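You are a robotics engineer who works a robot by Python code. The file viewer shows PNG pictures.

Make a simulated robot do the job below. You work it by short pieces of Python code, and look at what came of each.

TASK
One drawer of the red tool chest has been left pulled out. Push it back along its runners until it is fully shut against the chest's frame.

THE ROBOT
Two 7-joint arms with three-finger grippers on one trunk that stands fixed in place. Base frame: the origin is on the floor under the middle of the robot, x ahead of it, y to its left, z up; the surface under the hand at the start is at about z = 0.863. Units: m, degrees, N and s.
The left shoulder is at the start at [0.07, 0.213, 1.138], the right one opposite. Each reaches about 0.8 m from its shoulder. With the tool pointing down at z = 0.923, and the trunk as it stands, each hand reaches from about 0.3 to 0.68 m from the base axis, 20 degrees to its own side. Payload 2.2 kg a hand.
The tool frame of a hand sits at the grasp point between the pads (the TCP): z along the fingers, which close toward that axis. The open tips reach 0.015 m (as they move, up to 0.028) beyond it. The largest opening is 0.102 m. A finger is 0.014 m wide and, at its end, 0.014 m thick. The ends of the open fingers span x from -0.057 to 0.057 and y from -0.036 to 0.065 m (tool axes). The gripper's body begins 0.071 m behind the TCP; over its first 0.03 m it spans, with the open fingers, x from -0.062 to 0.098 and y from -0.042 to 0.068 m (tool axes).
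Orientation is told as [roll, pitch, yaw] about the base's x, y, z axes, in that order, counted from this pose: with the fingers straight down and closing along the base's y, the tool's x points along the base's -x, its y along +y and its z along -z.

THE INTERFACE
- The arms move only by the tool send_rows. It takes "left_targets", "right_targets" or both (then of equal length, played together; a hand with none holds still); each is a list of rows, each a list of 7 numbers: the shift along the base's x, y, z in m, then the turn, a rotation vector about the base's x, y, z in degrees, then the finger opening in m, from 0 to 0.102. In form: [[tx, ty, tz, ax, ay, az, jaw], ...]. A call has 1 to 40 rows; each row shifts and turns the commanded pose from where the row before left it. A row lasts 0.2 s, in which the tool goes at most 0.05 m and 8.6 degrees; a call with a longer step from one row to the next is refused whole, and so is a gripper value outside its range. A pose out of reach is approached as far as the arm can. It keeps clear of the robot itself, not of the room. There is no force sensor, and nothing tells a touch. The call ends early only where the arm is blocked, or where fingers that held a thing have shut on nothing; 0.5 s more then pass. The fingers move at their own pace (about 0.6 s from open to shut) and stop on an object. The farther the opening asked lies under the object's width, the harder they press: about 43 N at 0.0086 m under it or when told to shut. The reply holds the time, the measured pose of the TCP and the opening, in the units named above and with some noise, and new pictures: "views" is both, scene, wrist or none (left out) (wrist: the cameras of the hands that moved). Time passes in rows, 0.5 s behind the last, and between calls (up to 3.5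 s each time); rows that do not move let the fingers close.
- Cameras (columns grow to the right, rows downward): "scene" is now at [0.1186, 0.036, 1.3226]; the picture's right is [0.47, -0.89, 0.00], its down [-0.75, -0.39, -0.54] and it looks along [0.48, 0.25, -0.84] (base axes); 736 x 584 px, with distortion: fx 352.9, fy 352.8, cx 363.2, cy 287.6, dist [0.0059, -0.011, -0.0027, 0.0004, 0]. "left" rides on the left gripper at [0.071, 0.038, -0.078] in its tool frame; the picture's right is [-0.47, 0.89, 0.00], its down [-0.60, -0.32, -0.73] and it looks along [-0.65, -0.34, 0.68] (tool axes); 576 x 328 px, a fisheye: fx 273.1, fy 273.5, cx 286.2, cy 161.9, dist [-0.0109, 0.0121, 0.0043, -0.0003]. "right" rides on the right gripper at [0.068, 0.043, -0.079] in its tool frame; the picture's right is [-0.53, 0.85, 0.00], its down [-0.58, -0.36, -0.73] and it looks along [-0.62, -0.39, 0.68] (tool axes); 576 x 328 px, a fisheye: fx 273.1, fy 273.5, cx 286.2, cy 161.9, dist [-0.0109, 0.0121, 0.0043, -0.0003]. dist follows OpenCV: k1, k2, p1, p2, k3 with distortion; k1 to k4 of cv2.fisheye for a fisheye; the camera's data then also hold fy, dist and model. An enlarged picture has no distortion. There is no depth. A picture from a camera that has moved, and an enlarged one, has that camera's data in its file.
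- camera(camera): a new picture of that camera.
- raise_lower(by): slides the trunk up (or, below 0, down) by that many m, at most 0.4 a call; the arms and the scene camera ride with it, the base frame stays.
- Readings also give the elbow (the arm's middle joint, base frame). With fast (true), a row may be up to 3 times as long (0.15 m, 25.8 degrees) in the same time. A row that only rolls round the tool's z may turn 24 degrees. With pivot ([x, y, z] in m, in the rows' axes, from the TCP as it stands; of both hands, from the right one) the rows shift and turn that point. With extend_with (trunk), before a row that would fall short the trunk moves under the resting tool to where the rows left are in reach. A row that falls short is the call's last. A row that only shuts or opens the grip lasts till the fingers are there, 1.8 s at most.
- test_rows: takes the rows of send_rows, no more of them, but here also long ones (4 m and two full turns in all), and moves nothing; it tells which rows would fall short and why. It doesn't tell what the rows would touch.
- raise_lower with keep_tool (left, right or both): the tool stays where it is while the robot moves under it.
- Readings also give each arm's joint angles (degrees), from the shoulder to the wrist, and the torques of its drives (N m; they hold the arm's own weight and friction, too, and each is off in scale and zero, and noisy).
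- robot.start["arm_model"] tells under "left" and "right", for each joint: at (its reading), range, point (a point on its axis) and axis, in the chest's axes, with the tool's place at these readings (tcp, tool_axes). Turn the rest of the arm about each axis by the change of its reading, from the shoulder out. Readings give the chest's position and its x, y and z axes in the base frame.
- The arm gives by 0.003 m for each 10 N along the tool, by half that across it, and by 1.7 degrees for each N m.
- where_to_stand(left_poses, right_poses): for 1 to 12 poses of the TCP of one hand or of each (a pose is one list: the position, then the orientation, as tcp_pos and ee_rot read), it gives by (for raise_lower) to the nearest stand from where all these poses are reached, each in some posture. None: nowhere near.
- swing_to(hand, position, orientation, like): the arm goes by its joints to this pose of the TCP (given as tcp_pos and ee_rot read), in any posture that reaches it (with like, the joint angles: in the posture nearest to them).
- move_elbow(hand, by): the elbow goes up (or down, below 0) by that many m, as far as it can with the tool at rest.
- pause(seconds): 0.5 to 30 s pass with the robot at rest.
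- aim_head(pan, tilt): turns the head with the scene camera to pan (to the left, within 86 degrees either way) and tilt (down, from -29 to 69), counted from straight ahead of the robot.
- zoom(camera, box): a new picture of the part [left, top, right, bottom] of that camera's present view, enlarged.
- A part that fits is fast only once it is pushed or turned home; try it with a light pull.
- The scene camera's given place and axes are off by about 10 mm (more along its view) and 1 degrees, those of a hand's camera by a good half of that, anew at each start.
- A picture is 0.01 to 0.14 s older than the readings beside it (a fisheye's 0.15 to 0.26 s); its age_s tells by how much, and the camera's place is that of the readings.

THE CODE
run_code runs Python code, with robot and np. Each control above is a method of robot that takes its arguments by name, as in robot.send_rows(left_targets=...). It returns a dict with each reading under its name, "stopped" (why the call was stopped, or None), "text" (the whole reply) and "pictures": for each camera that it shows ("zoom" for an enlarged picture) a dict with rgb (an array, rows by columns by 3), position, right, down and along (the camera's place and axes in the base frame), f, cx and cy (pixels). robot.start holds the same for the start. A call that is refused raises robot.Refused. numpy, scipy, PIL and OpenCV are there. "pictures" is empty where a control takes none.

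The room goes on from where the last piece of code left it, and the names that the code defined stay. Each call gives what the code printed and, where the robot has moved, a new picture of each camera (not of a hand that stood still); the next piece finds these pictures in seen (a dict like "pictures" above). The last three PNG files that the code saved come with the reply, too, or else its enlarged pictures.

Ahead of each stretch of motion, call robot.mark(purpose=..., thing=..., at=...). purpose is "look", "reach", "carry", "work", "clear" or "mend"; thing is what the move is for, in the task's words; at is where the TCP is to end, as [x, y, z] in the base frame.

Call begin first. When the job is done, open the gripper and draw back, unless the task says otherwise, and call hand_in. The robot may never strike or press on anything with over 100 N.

Request:
begin()

```text
The code runs in /workdir/runs/start0.
t: 0.0
left_tcp_pos: [0.3713, 0.3795, 1.1434]
left_ee_rot: [-0.1, 0.1, 0.1]
left_width: 0.1001
left_joint angles: [-5.0, 121.5, 23.3, 102.5, 124.7, -97.8, 23.0]
left_joint torques: [7.32, 10.24, 5.99, -3.15, -0.01, -0.01, 0.07]
left_elbow: [0.1138, 0.4652, 1.3025]
right_tcp_pos: [0.4125, 0.0115, 1.1585]
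right_ee_rot: [0.1, 0.0, 0.0]
right_width: 0.0994
right_joint angles: [110.6, 9.1, -70.9, 83.2, -70.8, 113.5, -98.4]
right_joint torques: [10.85, 1.82, 5.51, -2.15, 0.07, -0.09, 0.1]
right_elbow: [0.3506, -0.2331, 1.2535]
trunk travel left (down, up): [-0.675, 0.265]
chest position: [0.0002, -0.0004, 1.137]
chest axes: [[1.0, 0.0, 0.0], [0.0, 1.0, 0.0], [0.0, 0.0, 1.0]]
head pan, tilt: [27.7, 57.5]
at 0 s; pictures: scene, right, left
```

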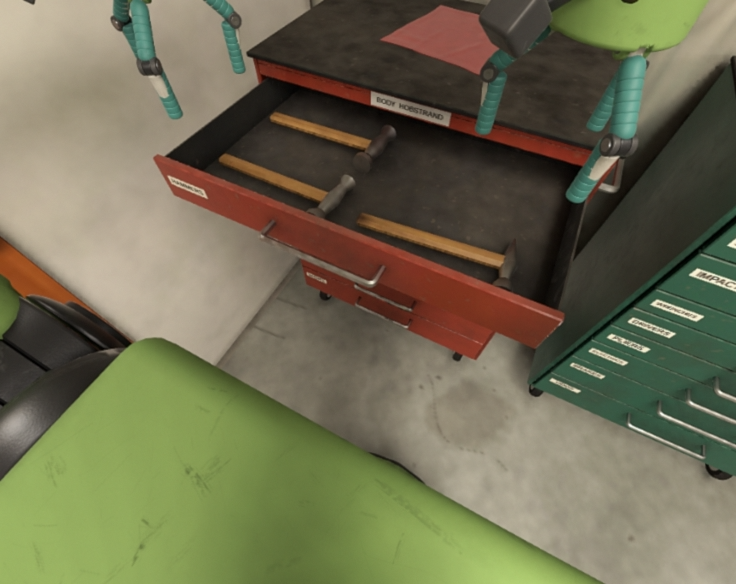

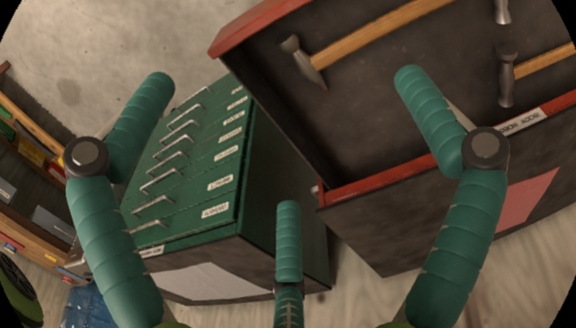

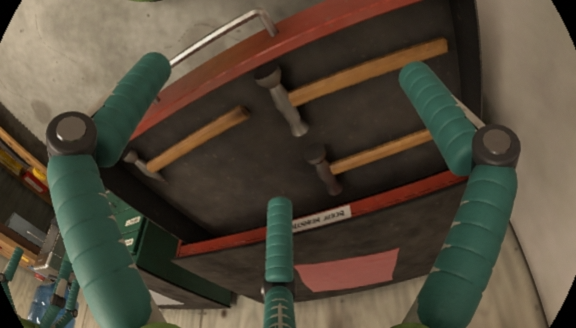

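```python
import cv2, json
from PIL import Image
S=robot.start
print(S.keys())
for k,p in S['pictures'].items():
    print(k,{a:(b if a!='rgb' else b.shape) for a,b in p.items()})
    Image.fromarray(p['rgb']).resize((p['rgb'].shape[1]*2,p['rgb'].shape[0]*2),Image.LANCZOS).save(f'start_{k}.png')
print(S['arm_model'])
```

```text
dict_keys(['stopped', 'text', 't', 'left_tcp_pos', 'left_ee_rot', 'left_width', 'left_joint angles', 'left_joint torques', 'left_elbow', 'right_tcp_pos', 'right_ee_rot', 'right_width', 'right_joint angles', 'right_joint torques', 'right_elbow', 'trunk travel left (down, up)', 'chest position', 'chest axes', 'head pan, tilt', 'pictures', 'arm_model'])
scene {'position': array([0.1186, 0.036 , 1.3226]), 'right': array([ 0.4653, -0.8851,  0.    ]), 'down': array([-0.7468, -0.3926, -0.5368]), 'along': array([ 0.4752,  0.2498, -0.8437]), 'f': 352.9, 'cx': 363.2, 'cy': 287.6, 'fy': 352.8, 'dist': array([ 0.0059, -0.011 , -0.0027,  0.0004,  0.    ]), 'model': 'radial', 'age_s': 0.026, 'rgb': (584, 736, 3)}
right {'position': array([0.3463, 0.0533, 1.2375]), 'right': array([ 5.339e-01,  8.456e-01, -8.000e-04]), 'down': array([ 0.5767, -0.3635,  0.7316]), 'along': array([ 0.6183, -0.391 , -0.6818]), 'f': 273.1, 'cx': 286.2, 'cy': 161.9, 'fy': 273.5, 'dist': array([-0.0109,  0.0121,  0.0043, -0.0003]), 'model': 'fisheye', 'age_s': 0.197, 'rgb': (328, 576, 3)}
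left {'position': array([0.3008, 0.4162, 1.2208]), 'right': array([ 4.644e-01,  8.856e-01, -2.000e-04]), 'down': array([ 0.6043, -0.3168,  0.731 ]), 'along': array([ 0.6473, -0.3396, -0.6823]), 'f': 273.1, 'cx': 286.2, 'cy': 161.9, 'fy': 273.5, 'dist': array([-0.0109,  0.0121,  0.0043, -0.0003]), 'model': 'fisheye', 'age_s': 0.212, 'rgb': (328, 576, 3)}
{'left': {'at': [-5.0, 121.53, 23.28, 102.46, 124.68, -97.85, 22.99], 'range': [[-66.0, 170.0], [-23.0, 147.0], [-147.0, 147.0], [2.0, 144.0], [-164.0, 164.0], [-115.0, 115.0], [-172.0, 172.0]], 'point': [[0.07, 0.1462, 0.0], [0.07, 0.2133, 0.0], [0.0741, 0.2904, 0.0471], [0.1109, 0.4644, 0.1644], [0.1993, 0.4527, 0.1928], [0.372, 0.3797, 0.2188], [0.3721, 0.3797, 0.1638]], 'axis': [[0.0, -1.0, 0.0], [0.9962, 0.0, -0.0872], [-0.0456, -0.8524, -0.5209], [0.3254, 0.4803, -0.8145], [-0.9124, 0.3857, -0.1371], [-0.3894, -0.9211, -0.0002], [-0.0005, 0.0, 1.0]], 'slides': [False, False, False, False, False, False, False], 'tcp': [0.3722, 0.3797, 0.0053], 'tool_axes': [[-1.0, -0.0013, -0.0005], [-0.0013, 1.0, 0.0], [0.0005, 0.0, -1.0]]}, 'right': {'at': [110.6, 9.08, -70.9, 83.17, -70.75, 113.46, -98.4], 'range': [[-66.0, 170.0], [-23.0, 147.0], [-147.0, 147.0], [2.0, 144.0], [-164.0, 164.0], [-115.0, 115.0], [-172.0, 172.0]], 'point': [[0.07, -0.1462, 0.0], [0.07, -0.2133, 0.0], [0.1536, -0.2276, 0.0314], [0.3495, -0.2341, 0.1151], [0.3877, -0.1609, 0.1592], [0.4131, 0.011, 0.2345], [0.4131, 0.0109, 0.1795]], 'axis': [[0.0, -1.0, 0.0], [0.3519, 0.0, -0.9361], [0.9243, -0.1578, 0.3475], [-0.3808, -0.3232, 0.8663], [0.1342, 0.9077, 0.3976], [-0.9893, 0.1461, 0.0002], [-0.0003, -0.0005, -1.0]], 'slides': [False, False, False, False, False, False, False], 'tcp': [0.4131, 0.0108, 0.021], 'tool_axes': [[-1.0, 0.0001, 0.0003], [0.0001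, 1.0, -0.0005], [-0.0003, -0.0005, -1.0]]}}
at 0 s; pictures: start_scene.png, start_right.png, start_left.png
```

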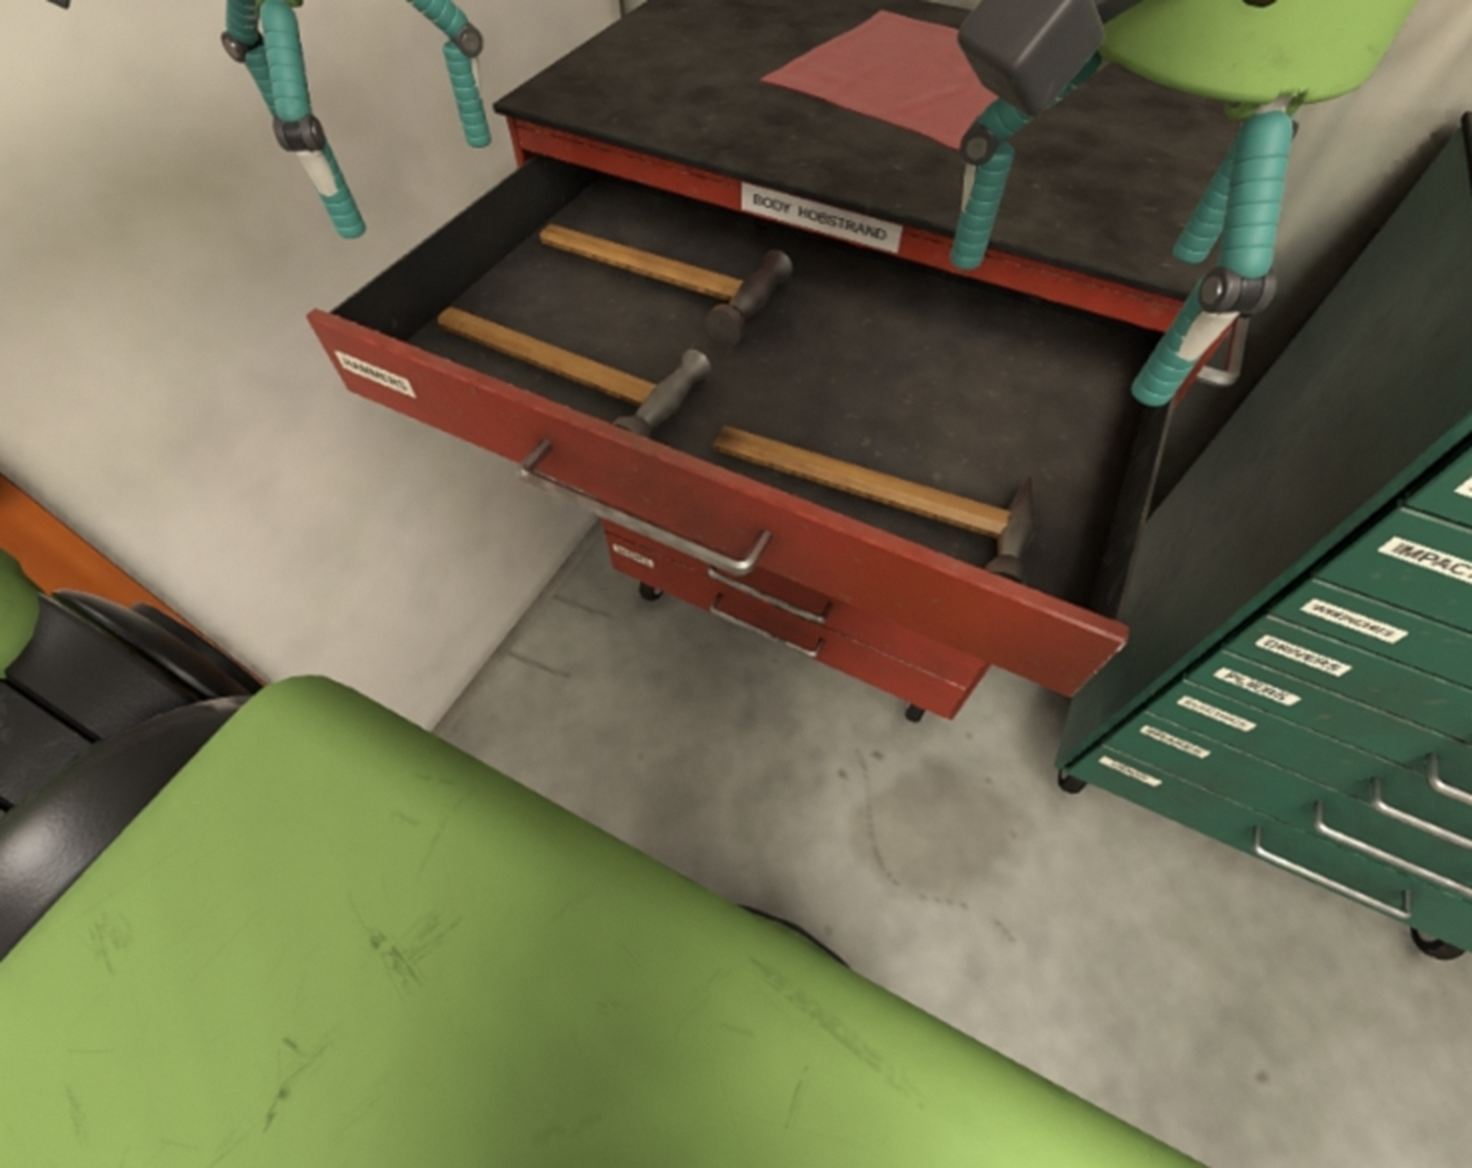

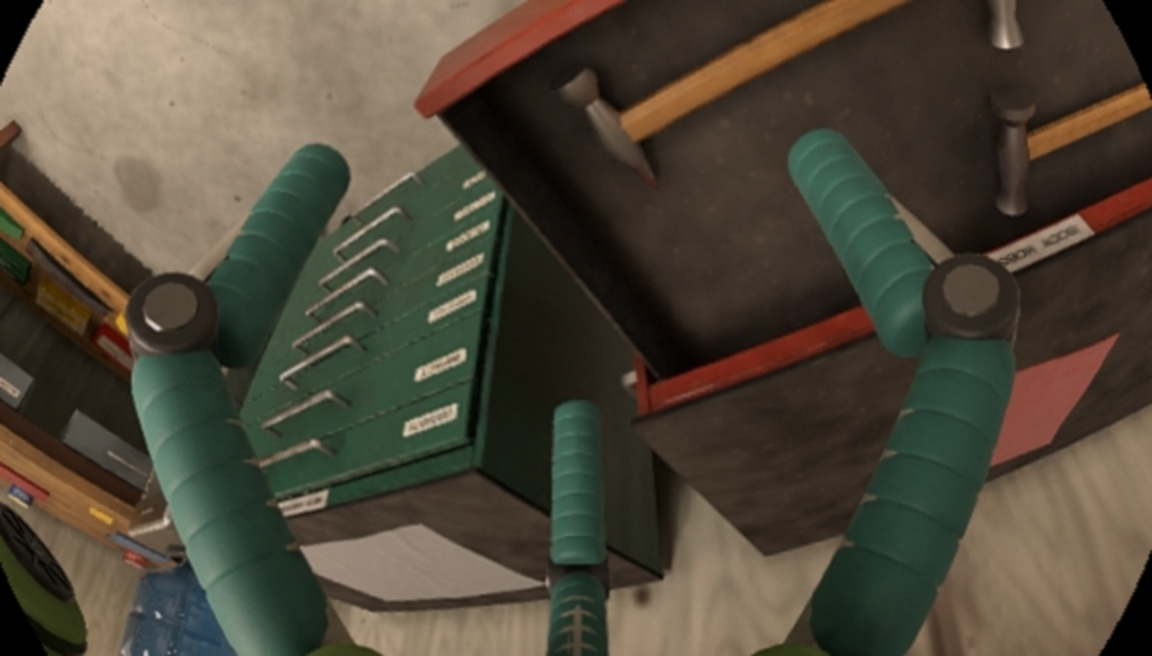

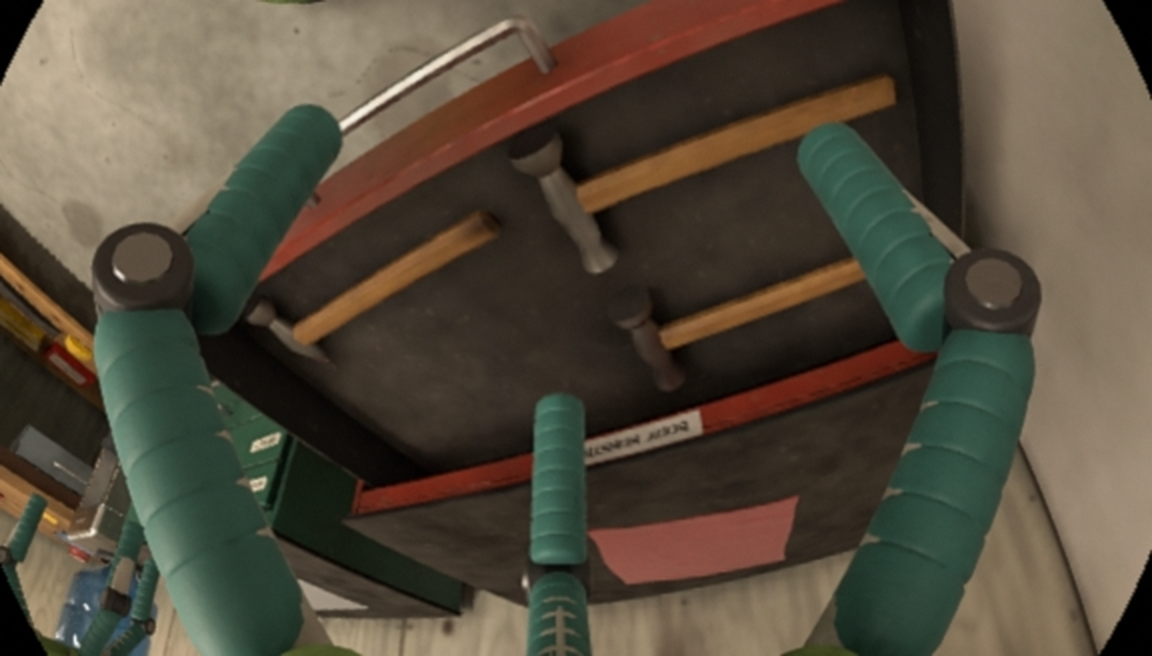

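```python
Z={}
def zm(name,cam,box):
    r=robot.zoom(camera=cam,box=box)
    p=r['pictures']['zoom']; Z[name]=p
    Image.fromarray(p['rgb']).save(name+'.png')
    print(name,{a:(b if a!='rgb' else b.shape) for a,b in p.items()})
zm('s_l','scene',[140,30,320,210])
zm('s_m','scene',[240,190,420,340])
zm('s_r','scene',[470,130,650,380])
```

```text
s_l {'position': array([0.1186, 0.036 , 1.3226]), 'right': array([ 0.4653, -0.8851,  0.    ]), 'down': array([-0.7468, -0.3926, -0.5368]), 'along': array([ 0.4752,  0.2498, -0.8437]), 'f': 1142.9, 'cx': 799.6, 'cy': 832.1, 'age_s': 0.026, 'rgb': (582, 736, 3)}
s_m {'position': array([0.1186, 0.036 , 1.3226]), 'right': array([ 0.4653, -0.8851,  0.    ]), 'down': array([-0.7468, -0.3926, -0.5368]), 'along': array([ 0.4752,  0.2498, -0.8437]), 'f': 1370.5, 'cx': 496.9, 'cy': 378.1, 'age_s': 0.026, 'rgb': (582, 736, 3)}
s_r {'position': array([0.1186, 0.036 , 1.3226]), 'right': array([ 0.4653, -0.8851,  0.    ]), 'down': array([-0.7468, -0.3926, -0.5368]), 'along': array([ 0.4752,  0.2498, -0.8437]), 'f': 821.5, 'cx': -90.5, 'cy': 365.1, 'age_s': 0.026, 'rgb': (582, 736, 3)}
at 0 s; pictures: s_l.png, s_m.png, s_r.png
```

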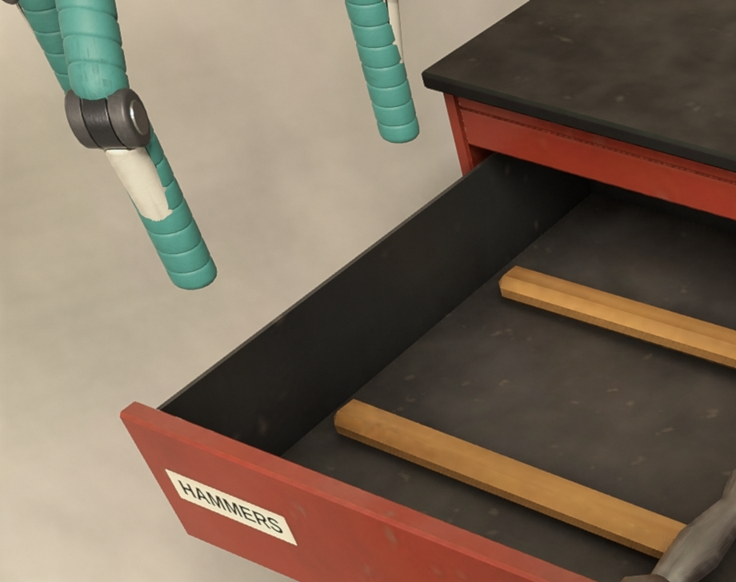

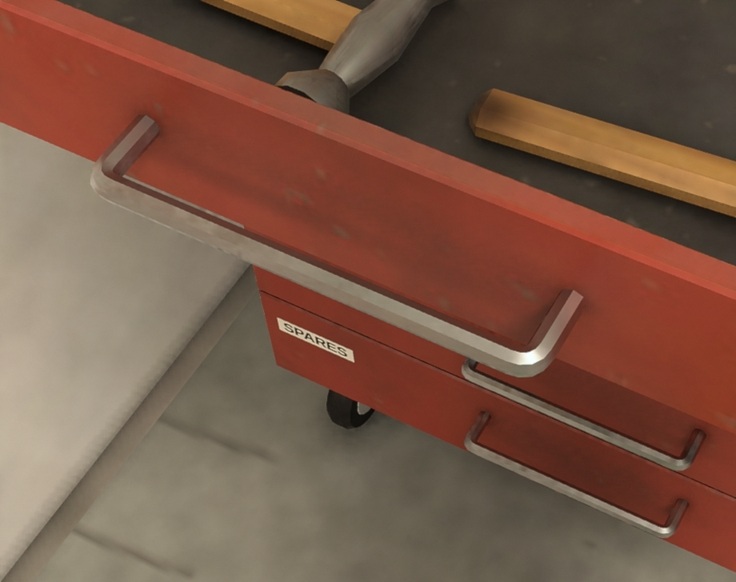

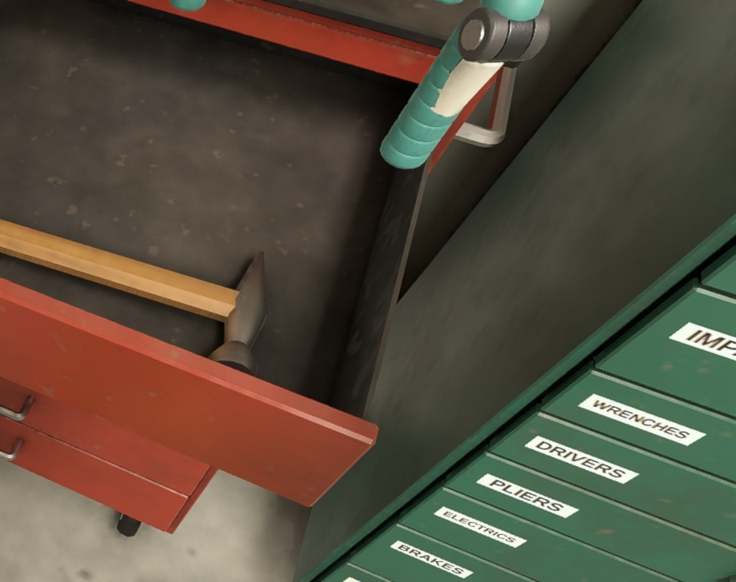

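```python
zm('l_h','left',[130,0,330,140])
zm('l_f','left',[160,160,480,310])
zm('r_c','right',[190,0,400,230])
```

```text
l_h {'position': array([0.3008, 0.4162, 1.2208]), 'right': array([ 4.644e-01,  8.856e-01, -2.000e-04]), 'down': array([ 0.6043, -0.3168,  0.731 ]), 'along': array([ 0.6473, -0.3396, -0.6823]), 'f': 616.4, 'cx': 462.2, 'cy': 551.9, 'age_s': 0.212, 'rgb': (576, 576, 3)}
l_f {'position': array([0.3008, 0.4162, 1.2208]), 'right': array([ 4.644e-01,  8.856e-01, -2.000e-04]), 'down': array([ 0.6043, -0.3168,  0.731 ]), 'along': array([ 0.6473, -0.3396, -0.6823]), 'f': 372.5, 'cx': 209.0, 'cy': 149.4, 'age_s': 0.212, 'rgb': (576, 576, 3)}
r_c {'position': array([0.3463, 0.0533, 1.2375]), 'right': array([ 5.339e-01,  8.456e-01, -8.000e-04]), 'down': array([ 0.5767, -0.3635,  0.7316]), 'along': array([ 0.6183, -0.391 , -0.6818]), 'f': 578.3, 'cx': 262.4, 'cy': 418.9, 'age_s': 0.197, 'rgb': (576, 576, 3)}
at 0 s; pictures: l_h.png, l_f.png, r_c.png
```

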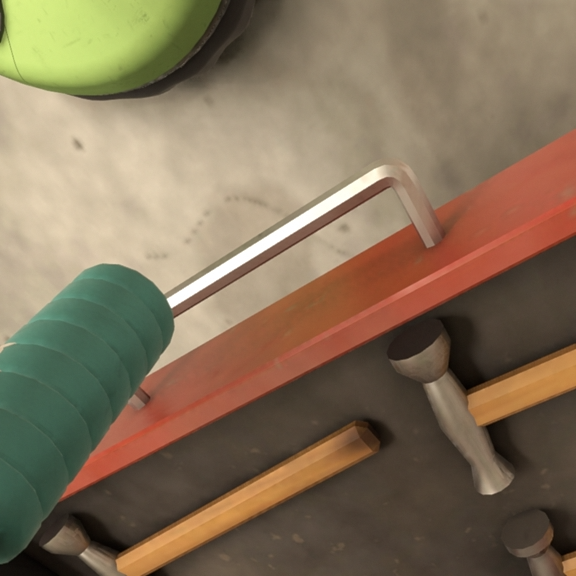

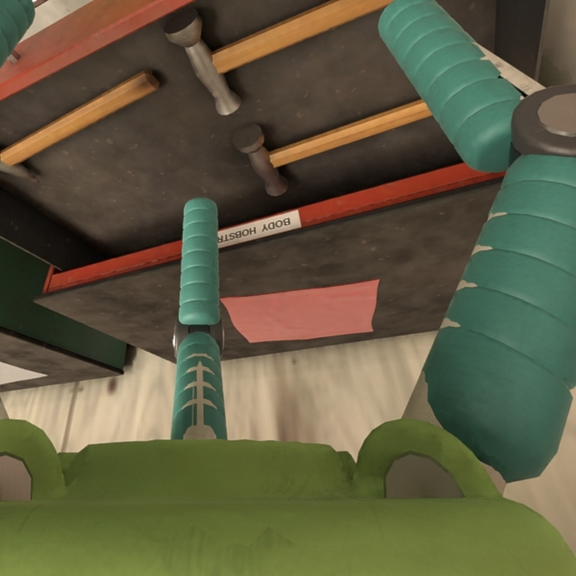

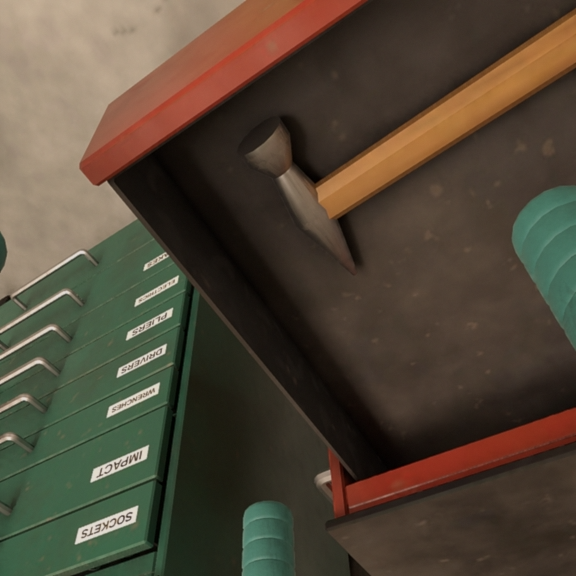

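```python
def ray(p,u,v):
    f=p['f']; fy=p.get('fy',f)
    if p.get('dist') is not None:
        K=np.array([[f,0,p['cx']],[0,fy,p['cy']],[0,0,1.]])
        pt=np.array([[[u,v]]],float)
        if p['model']=='fisheye': x,y=cv2.fisheye.undistortPoints(pt,K,np.array(p['dist'],float))[0,0]
        else: x,y=cv2.undistortPoints(pt,K,np.array(p['dist'],float))[0,0]
    else: x,y=(u-p['cx'])/f,(v-p['cy'])/fy
    d=np.array(p['right'])*x+np.array(p['down'])*y+np.array(p['along'])
    return np.array(p['position']),d/np.linalg.norm(d)
def tri(*rs):
    A=np.zeros((3,3));b=np.zeros(3)
    for o,d in rs:
        M=np.eye(3)-np.outer(d,d);A+=M;b+=M@o
    X=np.linalg.solve(A,b)
    return X.round(4),[round(float(np.linalg.norm(np.cross(X-o,d))),4) for o,d in rs]
def atz(r,z):
    o,d=r;return o+d*(z-o[2])/d[2]
P=S['pictures']
print('postL',tri(ray(Z['s_m'],149,124),ray(Z['l_h'],433,241)))
print('postR',tri(ray(Z['s_m'],573,297),ray(Z['l_h'],144,403)))
print('bendL',tri(ray(Z['s_m'],101,182),ray(Z['l_h'],396,170)))
print('front TR',tri(ray(Z['s_r'],374,441),ray(Z['r_c'],80,166)))
print('front TR back',tri(ray(Z['s_r'],377,427),ray(Z['r_c'],96,184)))
print('front BR',tri(ray(Z['s_r'],311,507),ray(Z['r_c'],110,105)))
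print('hammer tip',tri(ray(Z['s_r'],262,252),ray(Z['r_c'],355,273)))
print('label TL',tri(ray(P['scene'],742/2,183/2),ray(Z['l_f'],301,227),ray(P['right'],1093/2,235/2)))
print('label BL',tri(ray(P['scene'],742/2,210/2),ray(Z['l_f'],298,209),ray(P['right'],1078/2,214/2)))
print('cloth',tri(ray(P['scene'],762/2,79/2),ray(Z['l_f'],379,280),ray(P['right'],1119/2,335/2)))
print('top FR',tri(ray(Z['l_f'],34,300),ray(Z['r_c'],327,528)))
for z in (0.92,0.94,0.96):
    a=atz(ray(Z['s_l'],121,415),z);b=atz(ray(Z['s_r'],374,441),z)
    print(z,a,b,np.degrees(np.arctan2(*(a-b)[:2])), atz(ray(Z['s_l'],160,409),z),atz(ray(Z['s_l'],492,153),z))
```

```text
postL (array([0.3999, 0.3479, 0.8986]), [0.0009, 0.0009])
postR (array([0.3977, 0.1511, 0.9055]), [0.0009, 0.0009])
bendL (array([0.3655, 0.3477, 0.8973]), [0.0013, 0.0013])
front TR (array([ 0.4026, -0.0881,  0.9463]), [0.0033, 0.0033])
front TR back (array([ 0.4142, -0.0891,  0.9434]), [0.0036, 0.0036])
front BR (array([ 0.4033, -0.0902,  0.8596]), [0.0023, 0.0023])
hammer tip (array([ 0.5865, -0.0136,  0.8618]), [0.0043, 0.0043])
label TL (array([0.7192, 0.3292, 0.9686]), [0.0104, 0.0024, 0.0081])
label BL (array([0.7183, 0.3299, 0.9427]), [0.0095, 0.002, 0.0077])
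cloth (array([0.8843, 0.3909, 0.9848]), [0.0127, 0.0036, 0.0091])
top FR (array([ 0.7043, -0.113 ,  0.9895]), [0.0004, 0.0004])
0.92 [0.41161544 0.60690884 0.92      ] [ 0.42024526 -0.09331859  0.92      ] -0.706095232753456 [0.42525398 0.59183695 0.92      ] [0.72756563 0.58940553 0.92      ]
0.94 [0.39705928 0.57854775 0.94      ] [ 0.4052604  -0.08689442  0.94      ] -0.70609523275345 [0.4100203  0.56422459 0.94      ] [0.69731399 0.56191394 0.94      ]
0.96 [0.38250312 0.55018665 0.96      ] [ 0.39027553 -0.08047024  0.96      ] -0.7060952327534584 [0.39478662 0.53661222 0.96      ] [0.66706234 0.53442236 0.96      ]
at 0 s; pictures: none, as the robot has not moved
```

```python
print('wall',atz(ray(P['scene'],220,362),0),atz(ray(P['scene'],297,265),0))
p0=np.array(S['left_tcp_pos'])
for tilt in (45,50,55,60):
    pre=np.array([0.34,0.405,0.913])
    rows=[[*(pre-p0),0,-tilt,0,0.0],[0.34,0,0,0,0,0,0]]
    r=robot.test_rows(left_targets=rows)
    print(tilt,r['text'])
```

```text
wall [0.29571171 0.76302142 0.        ] [0.83054341 0.75643105 0.        ]
45 every row is in reach
50 every row is in reach
55 left hand would fall short: row 1 (row 1: joint 4 at its end (1 is at the shoulder); short by 0.063 m and 15.0 degrees; another posture of the arm reaches the last pose; with extend_with the robot looks for a place from which the rows are in reach)
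60 left hand would fall short: row 1 (row 1: joint 4 at its end (1 is at the shoulder); short by 0.077 m and 20.0 degrees; another posture of the arm reaches the last pose; with extend_with the robot looks for a place from which the rows are in reach)
at 0 s; pictures: scene
```

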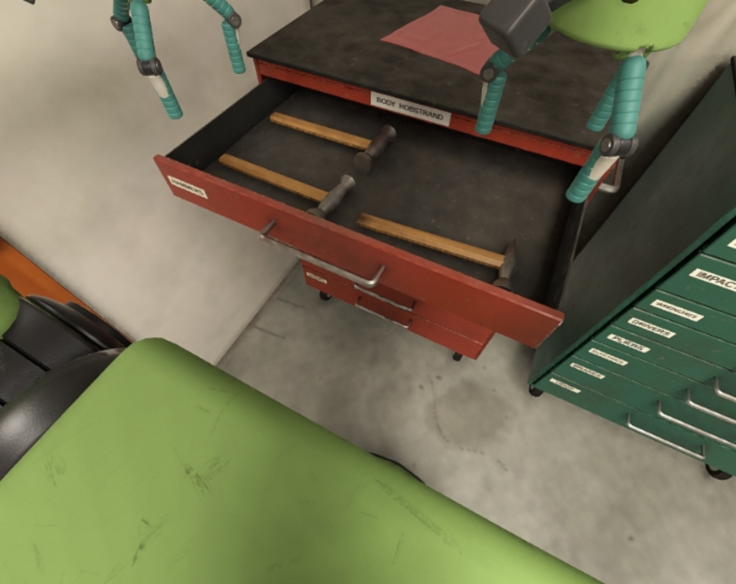

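```python
pre=np.array([0.345,0.402,0.915]); tilt=48
N=10
t=np.linspace(0,1,N+1); s=3*t**2-2*t**3
c=np.array([0.335,0.395,0.99])
pts=((1-s)**2)[:,None]*p0+(2*s*(1-s))[:,None]*c+(s**2)[:,None]*pre
rows=[[*(pts[i+1]-pts[i]),0,-tilt*(s[i+1]-s[i]),0,0.0] for i in range(N)]
print(np.round(rows,3))
tr=robot.test_rows(left_targets=rows);print(tr['text'])
if 'every row' in tr['text']:
    robot.mark(purpose='reach',thing='front of the open drawer of the red tool chest',at=pre.tolist())
    r=robot.send_rows(left_targets=rows);print(r['text'])
```

```text
[[-2.000e-03  1.000e-03 -9.000e-03  0.000e+00 -1.344e+00  0.000e+00
   0.000e+00]
 [-5.000e-03  2.000e-03 -2.300e-02  0.000e+00 -3.648e+00  0.000e+00
   0.000e+00]
 [-6.000e-03  3.000e-03 -3.200e-02  0.000e+00 -5.376e+00  0.000e+00
   0.000e+00]
 [-6.000e-03  4.000e-03 -3.600e-02  0.000e+00 -6.528e+00  0.000e+00
   0.000e+00]
 [-5.000e-03  4.000e-03 -3.600e-02  0.000e+00 -7.104e+00  0.000e+00
   0.000e+00]
 [-3.000e-03  3.000e-03 -3.200e-02  0.000e+00 -7.104e+00  0.000e+00
   0.000e+00]
 [-1.000e-03  3.000e-03 -2.600e-02  0.000e+00 -6.528e+00  0.000e+00
   0.000e+00]
 [ 1.000e-03  2.000e-03 -2.000e-02  0.000e+00 -5.376e+00  0.000e+00
   0.000e+00]
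 [ 1.000e-03  1.000e-03 -1.200e-02  0.000e+00 -3.648e+00  0.000e+00
   0.000e+00]
 [ 1.000e-03  0.000e+00 -4.000e-03  0.000e+00 -1.344e+00  0.000e+00
   0.000e+00]]
every row is in reach
t: 2.5
left_tcp_pos: [0.3444, 0.4017, 0.942]
left_ee_rot: [-0.4, -40.3, 0.4]
left_width: 0.0002
left_joint angles: [-25.5, 38.0, 50.4, 143.9, 59.9, -91.9, 8.3]
left_joint torques: [1.49, 8.17, 3.95, 2.48, -0.13, 0.8, 0.05]
left_elbow: [-0.012, 0.4161, 0.9303]
left hand out of reach, approached as far as the arm can: row 8 (row 8: joint 4 at its end (1 is at the shoulder); short by 0.01 m and 3.0 degrees)
right_tcp_pos: [0.4126, 0.0116, 1.1585]
right_ee_rot: [0.1, 0.0, 0.0]
right_width: 0.0994
right_joint angles: [110.6, 9.0, -70.8, 83.1, -70.7, 113.5, -98.4]
right_joint torques: [10.99, 1.62, 5.4, -2.11, 0.04, -0.1, 0.08]
right_elbow: [0.3506, -0.2331, 1.2535]
left joints allow a turn about the tool's z of: [190.0, -180.0]
trunk travel left (down, up): [-0.675, 0.265]
chest position: [0.0003, -0.0004, 1.1365]
chest axes: [[1.0, 0.0001, -0.0001], [-0.0001, 1.0, 0.0], [0.0001, 0.0, 1.0]]
head pan, tilt: [27.7, 57.5]
at 3 s; pictures: scene, left
```

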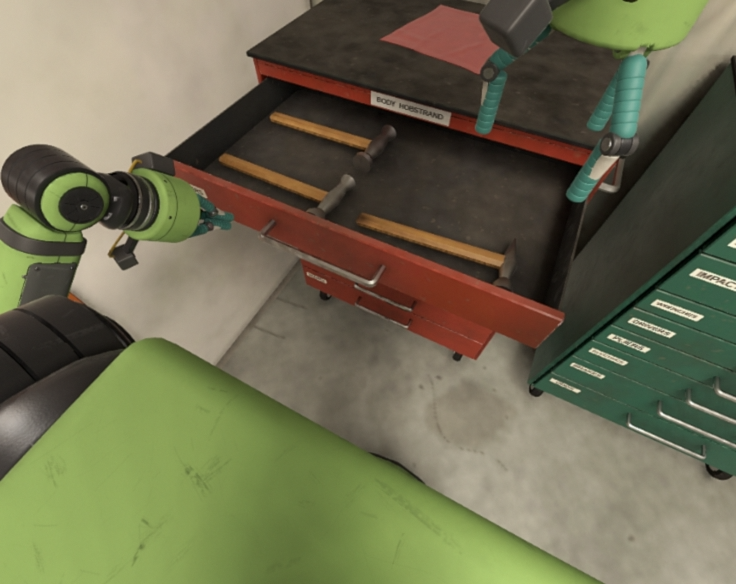

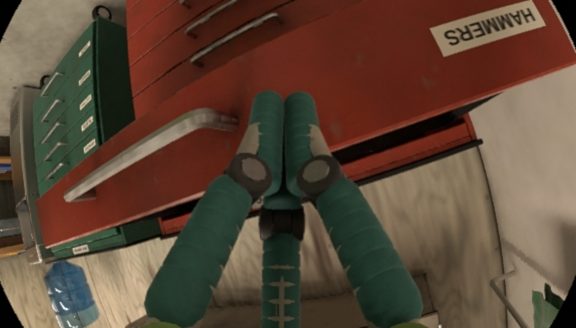

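```python
P2=dict(seen)
zm('l2_a','left',[330,0,576,200])
zm('l2_b','left',[30,80,260,270])
zm('s2','scene',[110,130,290,280])
```

```text
l2_a {'position': array([0.2397, 0.4392, 0.9533]), 'right': array([0.3537, 0.8873, 0.296 ]), 'down': array([-0.0105, -0.3127,  0.9498]), 'along': array([ 0.9353, -0.339 , -0.1012]), 'f': 242.3, 'cx': 56.2, 'cy': 519.4, 'age_s': 0.21, 'rgb': (576, 576, 3)}
l2_b {'position': array([0.2397, 0.4392, 0.9533]), 'right': array([0.3537, 0.8873, 0.296 ]), 'down': array([-0.0105, -0.3127,  0.9498]), 'along': array([ 0.9353, -0.339 , -0.1012]), 'f': 418.2, 'cx': 616.1, 'cy': 252.9, 'age_s': 0.21, 'rgb': (576, 576, 3)}
s2 {'position': array([0.1187, 0.036 , 1.3221]), 'right': array([ 4.654e-01, -8.851e-01, -1.000e-04]), 'down': array([-0.7468, -0.3926, -0.5367]), 'along': array([ 0.475 ,  0.2498, -0.8438]), 'f': 1372.0, 'cx': 1002.4, 'cy': 610.1, 'age_s': 0.024, 'rgb': (582, 736, 3)}
at 3 s; pictures: l2_a.png, l2_b.png, s2.png
```

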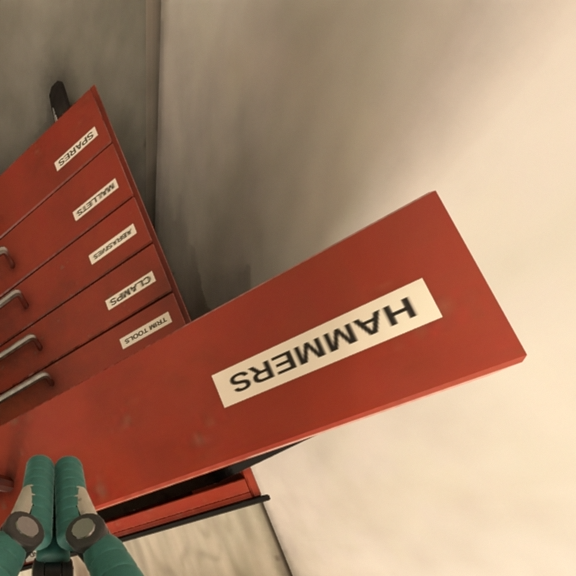

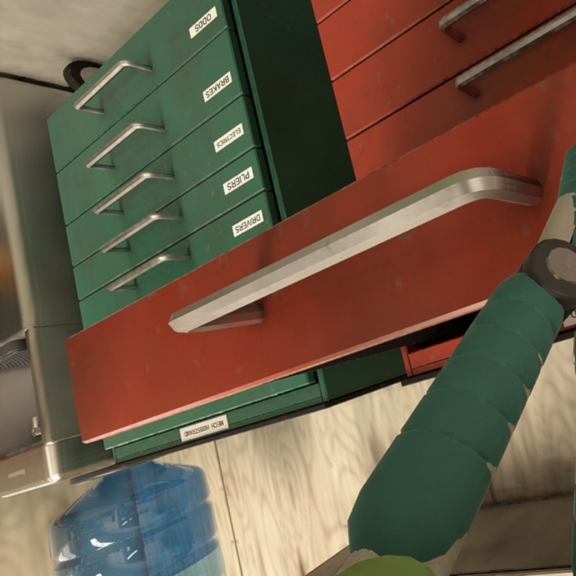

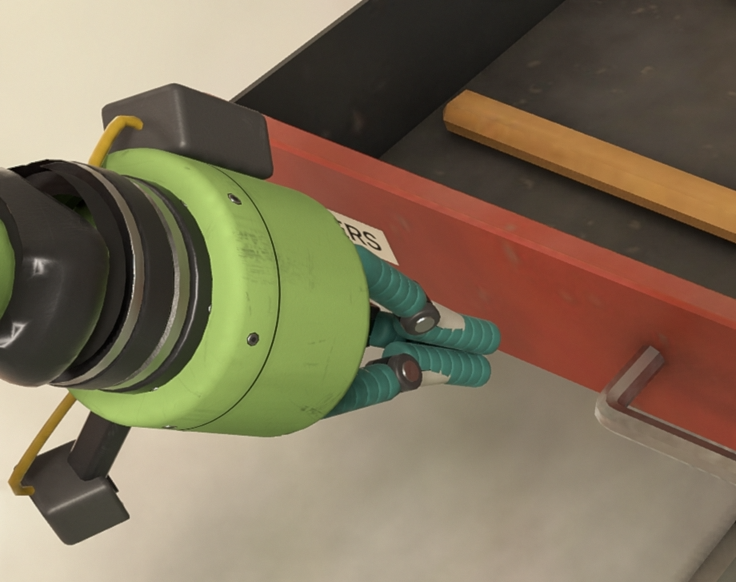

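```python
print('postL',tri(ray(Z['s_m'],149,124),ray(Z['l_h'],433,241),ray(Z['l2_b'],538,193)))
print('postL hand only',tri(ray(Z['l_h'],433,241),ray(Z['l2_b'],538,193)))
print('postR',tri(ray(Z['s_m'],573,297),ray(Z['l_h'],144,403),ray(Z['l2_b'],260,314)))
print('postR hand only',tri(ray(Z['l_h'],144,403),ray(Z['l2_b'],260,314)))
print('front TL',tri(ray(Z['s_l'],121,415),ray(Z['l2_a'],527,355)))
print('front BL',tri(ray(Z['s_l'],188,533),ray(Z['l2_a'],436,191)))
print('front TR',tri(ray(Z['s_r'],374,441),ray(Z['l2_b'],82,441)))
print('top FL',tri(ray(Z['s_l'],422,73),ray(Z['l2_a'],270,499)))
print('top FR',tri(ray(Z['l_f'],34,300),ray(Z['l2_b'],402,385)))
print('side FL top',tri(ray(Z['s_l'],445,95),ray(Z['l2_a'],260,494)))
print('chest BL',tri(ray(Z['s_m'],277,364),ray(Z['l2_a'],92,88)))
print('tip', tri(ray(Z['s2'],491,371),ray(P2['left'],267,92)))
p1=np.array(r['left_tcp_pos'])
rows=[[0.003,0,-0.006,0,0,0,0],[0.007,0,-0.010,0,0,0,0],[0.008,0,-0.005,0,-0.5,0,0],[0.008,0,-0.001,0,-1,0,0],[0.008,0,0,0,-1,0,0],[0.010,0,0,0,-1,0,0],[0.014,0,-0.0003,0,-1,0,0]]
rows+= [[0.018,0,-0.0003,0,-0.7,0,0]]*12+[[0.014,0,0,0,-0.5,0,0],[0.010,0,0,0,-0.3,0,0],[0.005,0,0,0,0,0,0]]
print(p1+np.sum(rows,0)[:3],np.sum(rows,0)[4])
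print(robot.test_rows(left_targets=rows)['text'])
```

```text
postL (array([0.4016, 0.3499, 0.8976]), [0.0011, 0.0029, 0.0035])
postL hand only (array([0.4002, 0.351 , 0.8991]), [0.003, 0.003])
postR (array([0.3993, 0.1507, 0.9013]), [0.0022, 0.0024, 0.0022])
postR hand only (array([0.4001, 0.147 , 0.8987]), [0.0015, 0.0015])
front TL (array([0.4   , 0.5914, 0.9348]), [0.004, 0.004])
front BL (array([0.4009, 0.5937, 0.8525]), [0.0037, 0.0037])
front TR (array([ 0.4003, -0.0875,  0.9388]), [0.0048, 0.0048])
top FL (array([0.6968, 0.6081, 0.9799]), [0.0041, 0.0041])
top FR (array([ 0.7147, -0.126 ,  0.9833]), [0.0006, 0.0006])
side FL top (array([0.7023, 0.5998, 0.9678]), [0.0054, 0.0054])
chest BL (array([0.7038, 0.6002, 0.1347]), [0.0063, 0.0063])
tip (array([0.3592, 0.397 , 0.9045]), [0.0002, 0.0002])
[0.6474 0.4017 0.9161] -13.699999999999996
every row is in reach
at 3 s; pictures: scene
```

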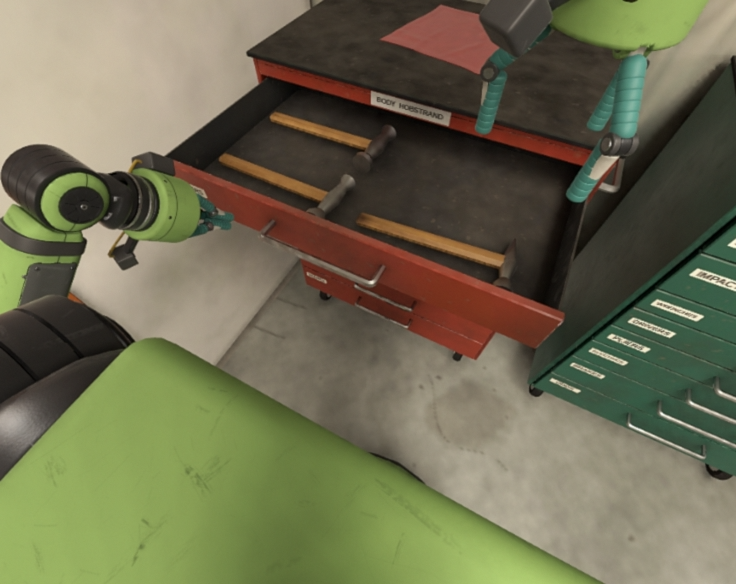

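```python
robot.mark(purpose='work',thing='open drawer of the red tool chest: push it shut',at=(p1+np.sum(rows,0)[:3]).tolist())
r2=robot.send_rows(left_targets=rows);print(r2['text'])
```

```text
t: 7.4
left_tcp_pos: [0.6453, 0.4013, 0.9153]
left_ee_rot: [-0.4, -53.9, 0.0]
left_width: 0.0002
left_joint angles: [29.1, 36.8, -3.0, 88.1, 36.7, -61.9, 1.3]
left_joint torques: [14.76, 7.21, 4.34, 4.65, -0.17, 1.47, 0.04]
left_elbow: [0.212, 0.3915, 0.9409]
right_tcp_pos: [0.4125, 0.0098, 1.16]
right_ee_rot: [0.1, 0.0, 0.0]
right_width: 0.0994
right_joint angles: [110.6, 9.1, -70.9, 83.1, -70.8, 113.5, -98.4]
right_joint torques: [10.55, 1.93, 5.49, -2.48, 0.08, -0.07, 0.06]
right_elbow: [0.3506, -0.2331, 1.2535]
left joints allow a turn about the tool's z of: [210.0, -300.0]
trunk travel left (down, up): [-0.675, 0.265]
chest position: [-0.0002, -0.0007, 1.1376]
chest axes: [[1.0, 0.0, 0.0007], [0.0, 1.0, 0.0003], [-0.0007, -0.0003, 1.0]]
head pan, tilt: [27.7, 57.5]
at 7 s; pictures: scene, left
```

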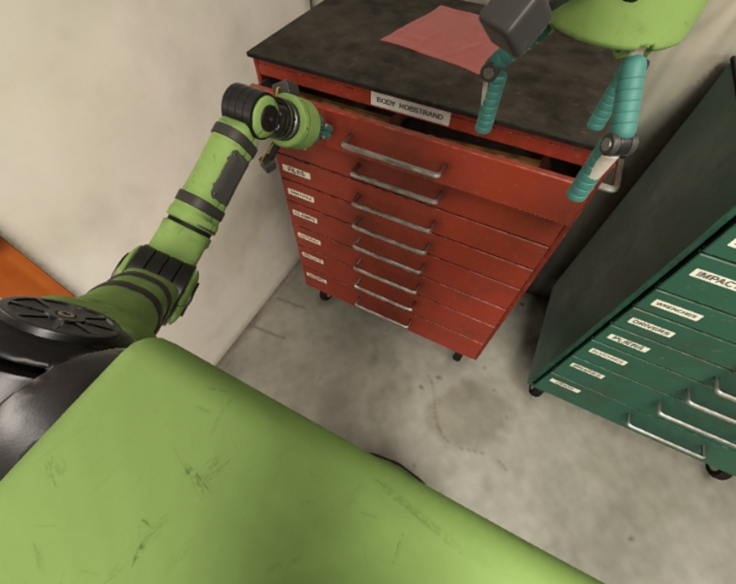

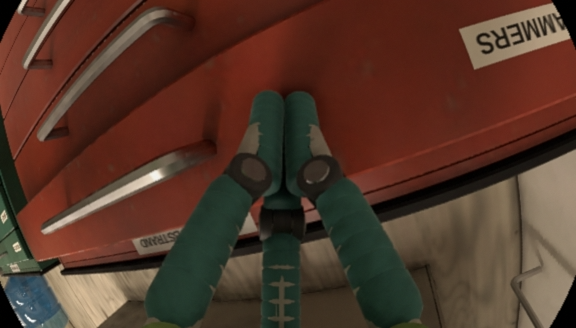

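```python
P3=dict(seen)
zm('s3_h','scene',[325,125,465,265])
zm('r3','right',[295,150,385,230])
zm('s3_l','scene',[235,45,365,185])
```

```text
s3_h {'position': array([0.1178, 0.0357, 1.3222]), 'right': array([ 4.653e-01, -8.852e-01,  1.000e-04]), 'down': array([-0.7464, -0.3924, -0.5374]), 'along': array([ 0.4758,  0.25  , -0.8433]), 'f': 1474.2, 'cx': 235.2, 'cy': 676.5, 'age_s': 0.047, 'rgb': (582, 736, 3)}
r3 {'position': array([0.3437, 0.0529, 1.2374]), 'right': array([5.347e-01, 8.450e-01, 8.000e-04]), 'down': array([ 0.5763, -0.3653,  0.7311]), 'along': array([ 0.6181, -0.3904, -0.6823]), 'f': 1622.2, 'cx': -52.8, 'cy': 108.5, 'age_s': 0.185, 'rgb': (576, 576, 3)}
s3_l {'position': array([0.1178, 0.0357, 1.3222]), 'right': array([ 4.653e-01, -8.852e-01,  1.000e-04]), 'down': array([-0.7464, -0.3924, -0.5374]), 'along': array([ 0.4758,  0.25  , -0.8433]), 'f': 1476.9, 'cx': 632.1, 'cy': 1010.2, 'age_s': 0.047, 'rgb': (582, 736, 3)}
at 7 s; pictures: s3_h.png, r3.png, s3_l.png
```

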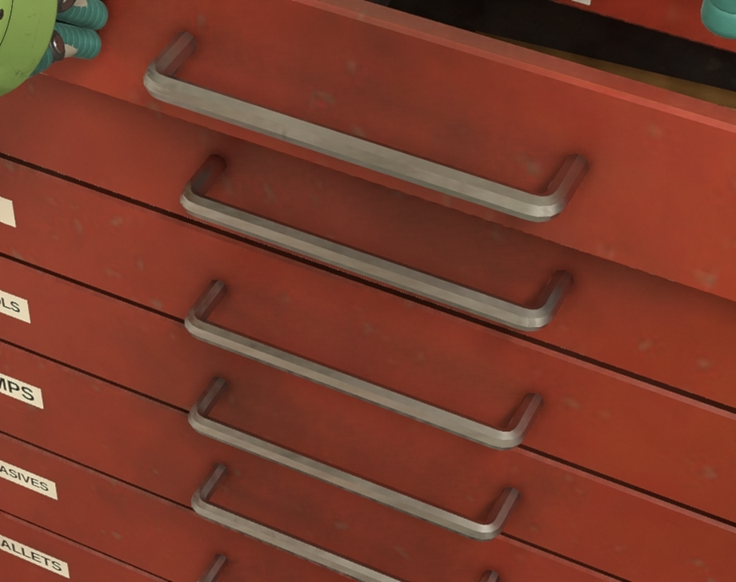

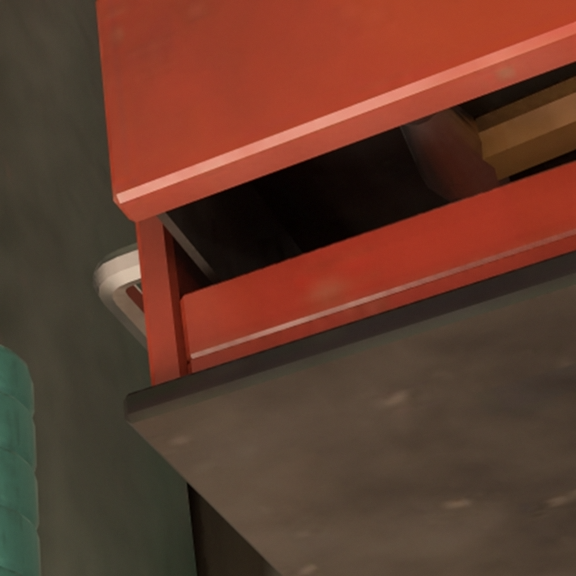

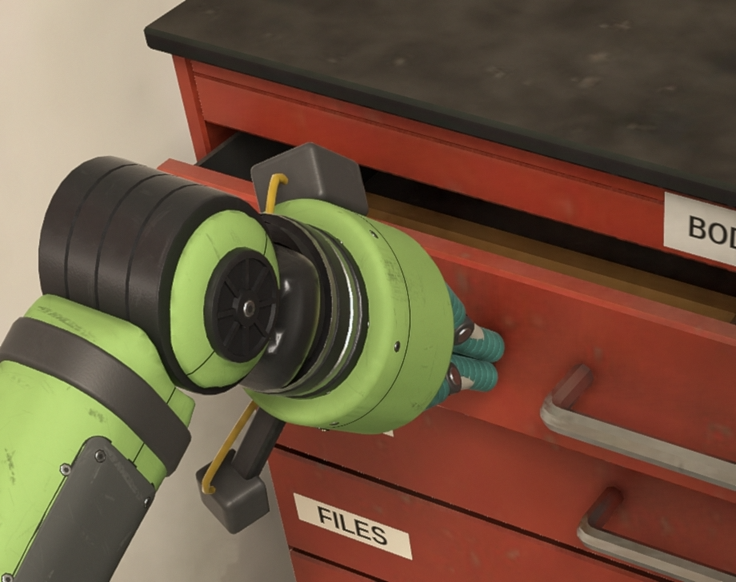

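```python
def aty(r,y):
    o,d=r;return o+d*(y-o[1])/d[1]
for n,uv in dict(open=(187,40),d2=(218,162),d3=(219,286),d4=(221,384),d5=(221,468)).items():
    print('postL',n,aty(ray(Z['s3_h'],*uv),0.349).round(4))
for n,uv in dict(open=(144,80),d2=(181,198),d3=(185,321),d4=(189,418),d5=(192,501)).items():
    print('bendL',n,aty(ray(Z['s3_h'],*uv),0.353).round(4))
for n,uv in dict(open=(577,161),d2=(563,277),d3=(534,399),d4=(511,493)).items():
    print('postR',n,aty(ray(Z['s3_h'],*uv),0.151).round(4))
print('side top at front',atz(ray(Z['r3'],163,214),0.935),'front back corner',atz(ray(Z['r3'],133,221),0.94),'front corner',atz(ray(Z['r3'],117,198),0.938),'rail bottom',atz(ray(Z['r3'],182,295),0.94))
print('start front corner',atz(ray(Z['r_c'],80,166),0.938))
```

```text
postL open [0.6648 0.349  0.8951]
postL d2 [0.6942 0.349  0.8051]
postL d3 [0.6936 0.349  0.7183]
postL d4 [0.6947 0.349  0.6361]
postL d5 [0.6934 0.349  0.5567]
bendL open [0.6305 0.353  0.8938]
bendL d2 [0.6604 0.353  0.8044]
bendL d3 [0.6596 0.353  0.7179]
bendL d4 [0.6599 0.353  0.6364]
bendL d5 [0.6597 0.353  0.5558]
postR open [0.653 0.151 0.907]
postR d2 [0.6827 0.151  0.8179]
postR d3 [0.685  0.151  0.7298]
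postR d4 [0.6853 0.151  0.6503]
side top at front [ 0.68996723 -0.09087847  0.935     ] front back corner [ 0.68244947 -0.09730591  0.94      ] front corner [ 0.67294488 -0.09734383  0.938     ] rail bottom [ 0.72245306 -0.10128181  0.94      ]
start front corner [ 0.40542429 -0.09585182  0.938     ]
at 7 s; pictures: none, as the robot has not moved
```

```python
rows=[[d,0,0,0,0,0,0] for d in (0.004,0.008,0.008,0.006,0.004,0.003)]
robot.mark(purpose='work',thing='open drawer of the red tool chest: push it fully shut',at=(np.array(r2['left_tcp_pos'])+[0.033,0,0]).tolist())
r3=robot.send_rows(left_targets=rows);print(r3['text'])
zm('s4_h','scene',[325,125,465,265])
zm('r4','right',[295,150,385,230])
zm('s4_l','scene',[235,45,365,185])
```

```text
t: 9.1
left_tcp_pos: [0.6767, 0.4008, 0.9166]
left_ee_rot: [-0.3, -53.5, -0.2]
left_width: 0.0002
left_joint angles: [36.6, 34.3, -6.4, 78.2, 36.1, -59.9, -2.0]
left_joint torques: [18.73, 6.9, 4.81, 6.11, -0.14, 2.68, 0.08]
left_elbow: [0.2428, 0.3783, 0.9529]
right_tcp_pos: [0.4104, 0.0108, 1.1606]
right_ee_rot: [0.1, -0.1, 0.0]
right_width: 0.0994
right_joint angles: [110.6, 9.0, -70.8, 83.1, -70.7, 113.5, -98.4]
right_joint torques: [10.75, 1.99, 5.44, -2.46, 0.02, -0.1, 0.08]
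right_elbow: [0.3506, -0.2331, 1.2535]
left joints allow a turn about the tool's z of: [200.0, -290.0]
trunk travel left (down, up): [-0.675, 0.265]
chest position: [-0.0028, 0.0003, 1.1378]
chest axes: [[1.0, 0.0, 0.0024], [0.0, 1.0, 0.0002], [-0.0024, -0.0002, 1.0]]
head pan, tilt: [27.7, 57.5]
s4_h {'position': array([0.1157, 0.0358, 1.3223]), 'right': array([ 0.4653, -0.8851,  0.0009]), 'down': array([-0.7455, -0.3925, -0.5387]), 'along': array([ 0.4771,  0.25  , -0.8425]), 'f': 1474.2, 'cx': 235.2, 'cy': 676.5, 'age_s': 0.028, 'rgb': (582, 736, 3)}
r4 {'position': array([0.3424, 0.0539, 1.2392]), 'right': array([0.5343, 0.8454, 0.0017]), 'down': array([ 0.5744, -0.3645,  0.7329]), 'along': array([ 0.6201, -0.3906, -0.6803]), 'f': 1622.2, 'cx': -52.8, 'cy': 108.5, 'age_s': 0.199, 'rgb': (576, 576, 3)}
s4_l {'position': array([0.1157, 0.0358, 1.3223]), 'right': array([ 0.4653, -0.8851,  0.0009]), 'down': array([-0.7455, -0.3925, -0.5387]), 'along': array([ 0.4771,  0.25  , -0.8425]), 'f': 1476.9, 'cx': 632.1, 'cy': 1010.2, 'age_s': 0.028, 'rgb': (582, 736, 3)}
at 9 s; pictures: scene, left, s4_h.png, r4.png, s4_l.png
```

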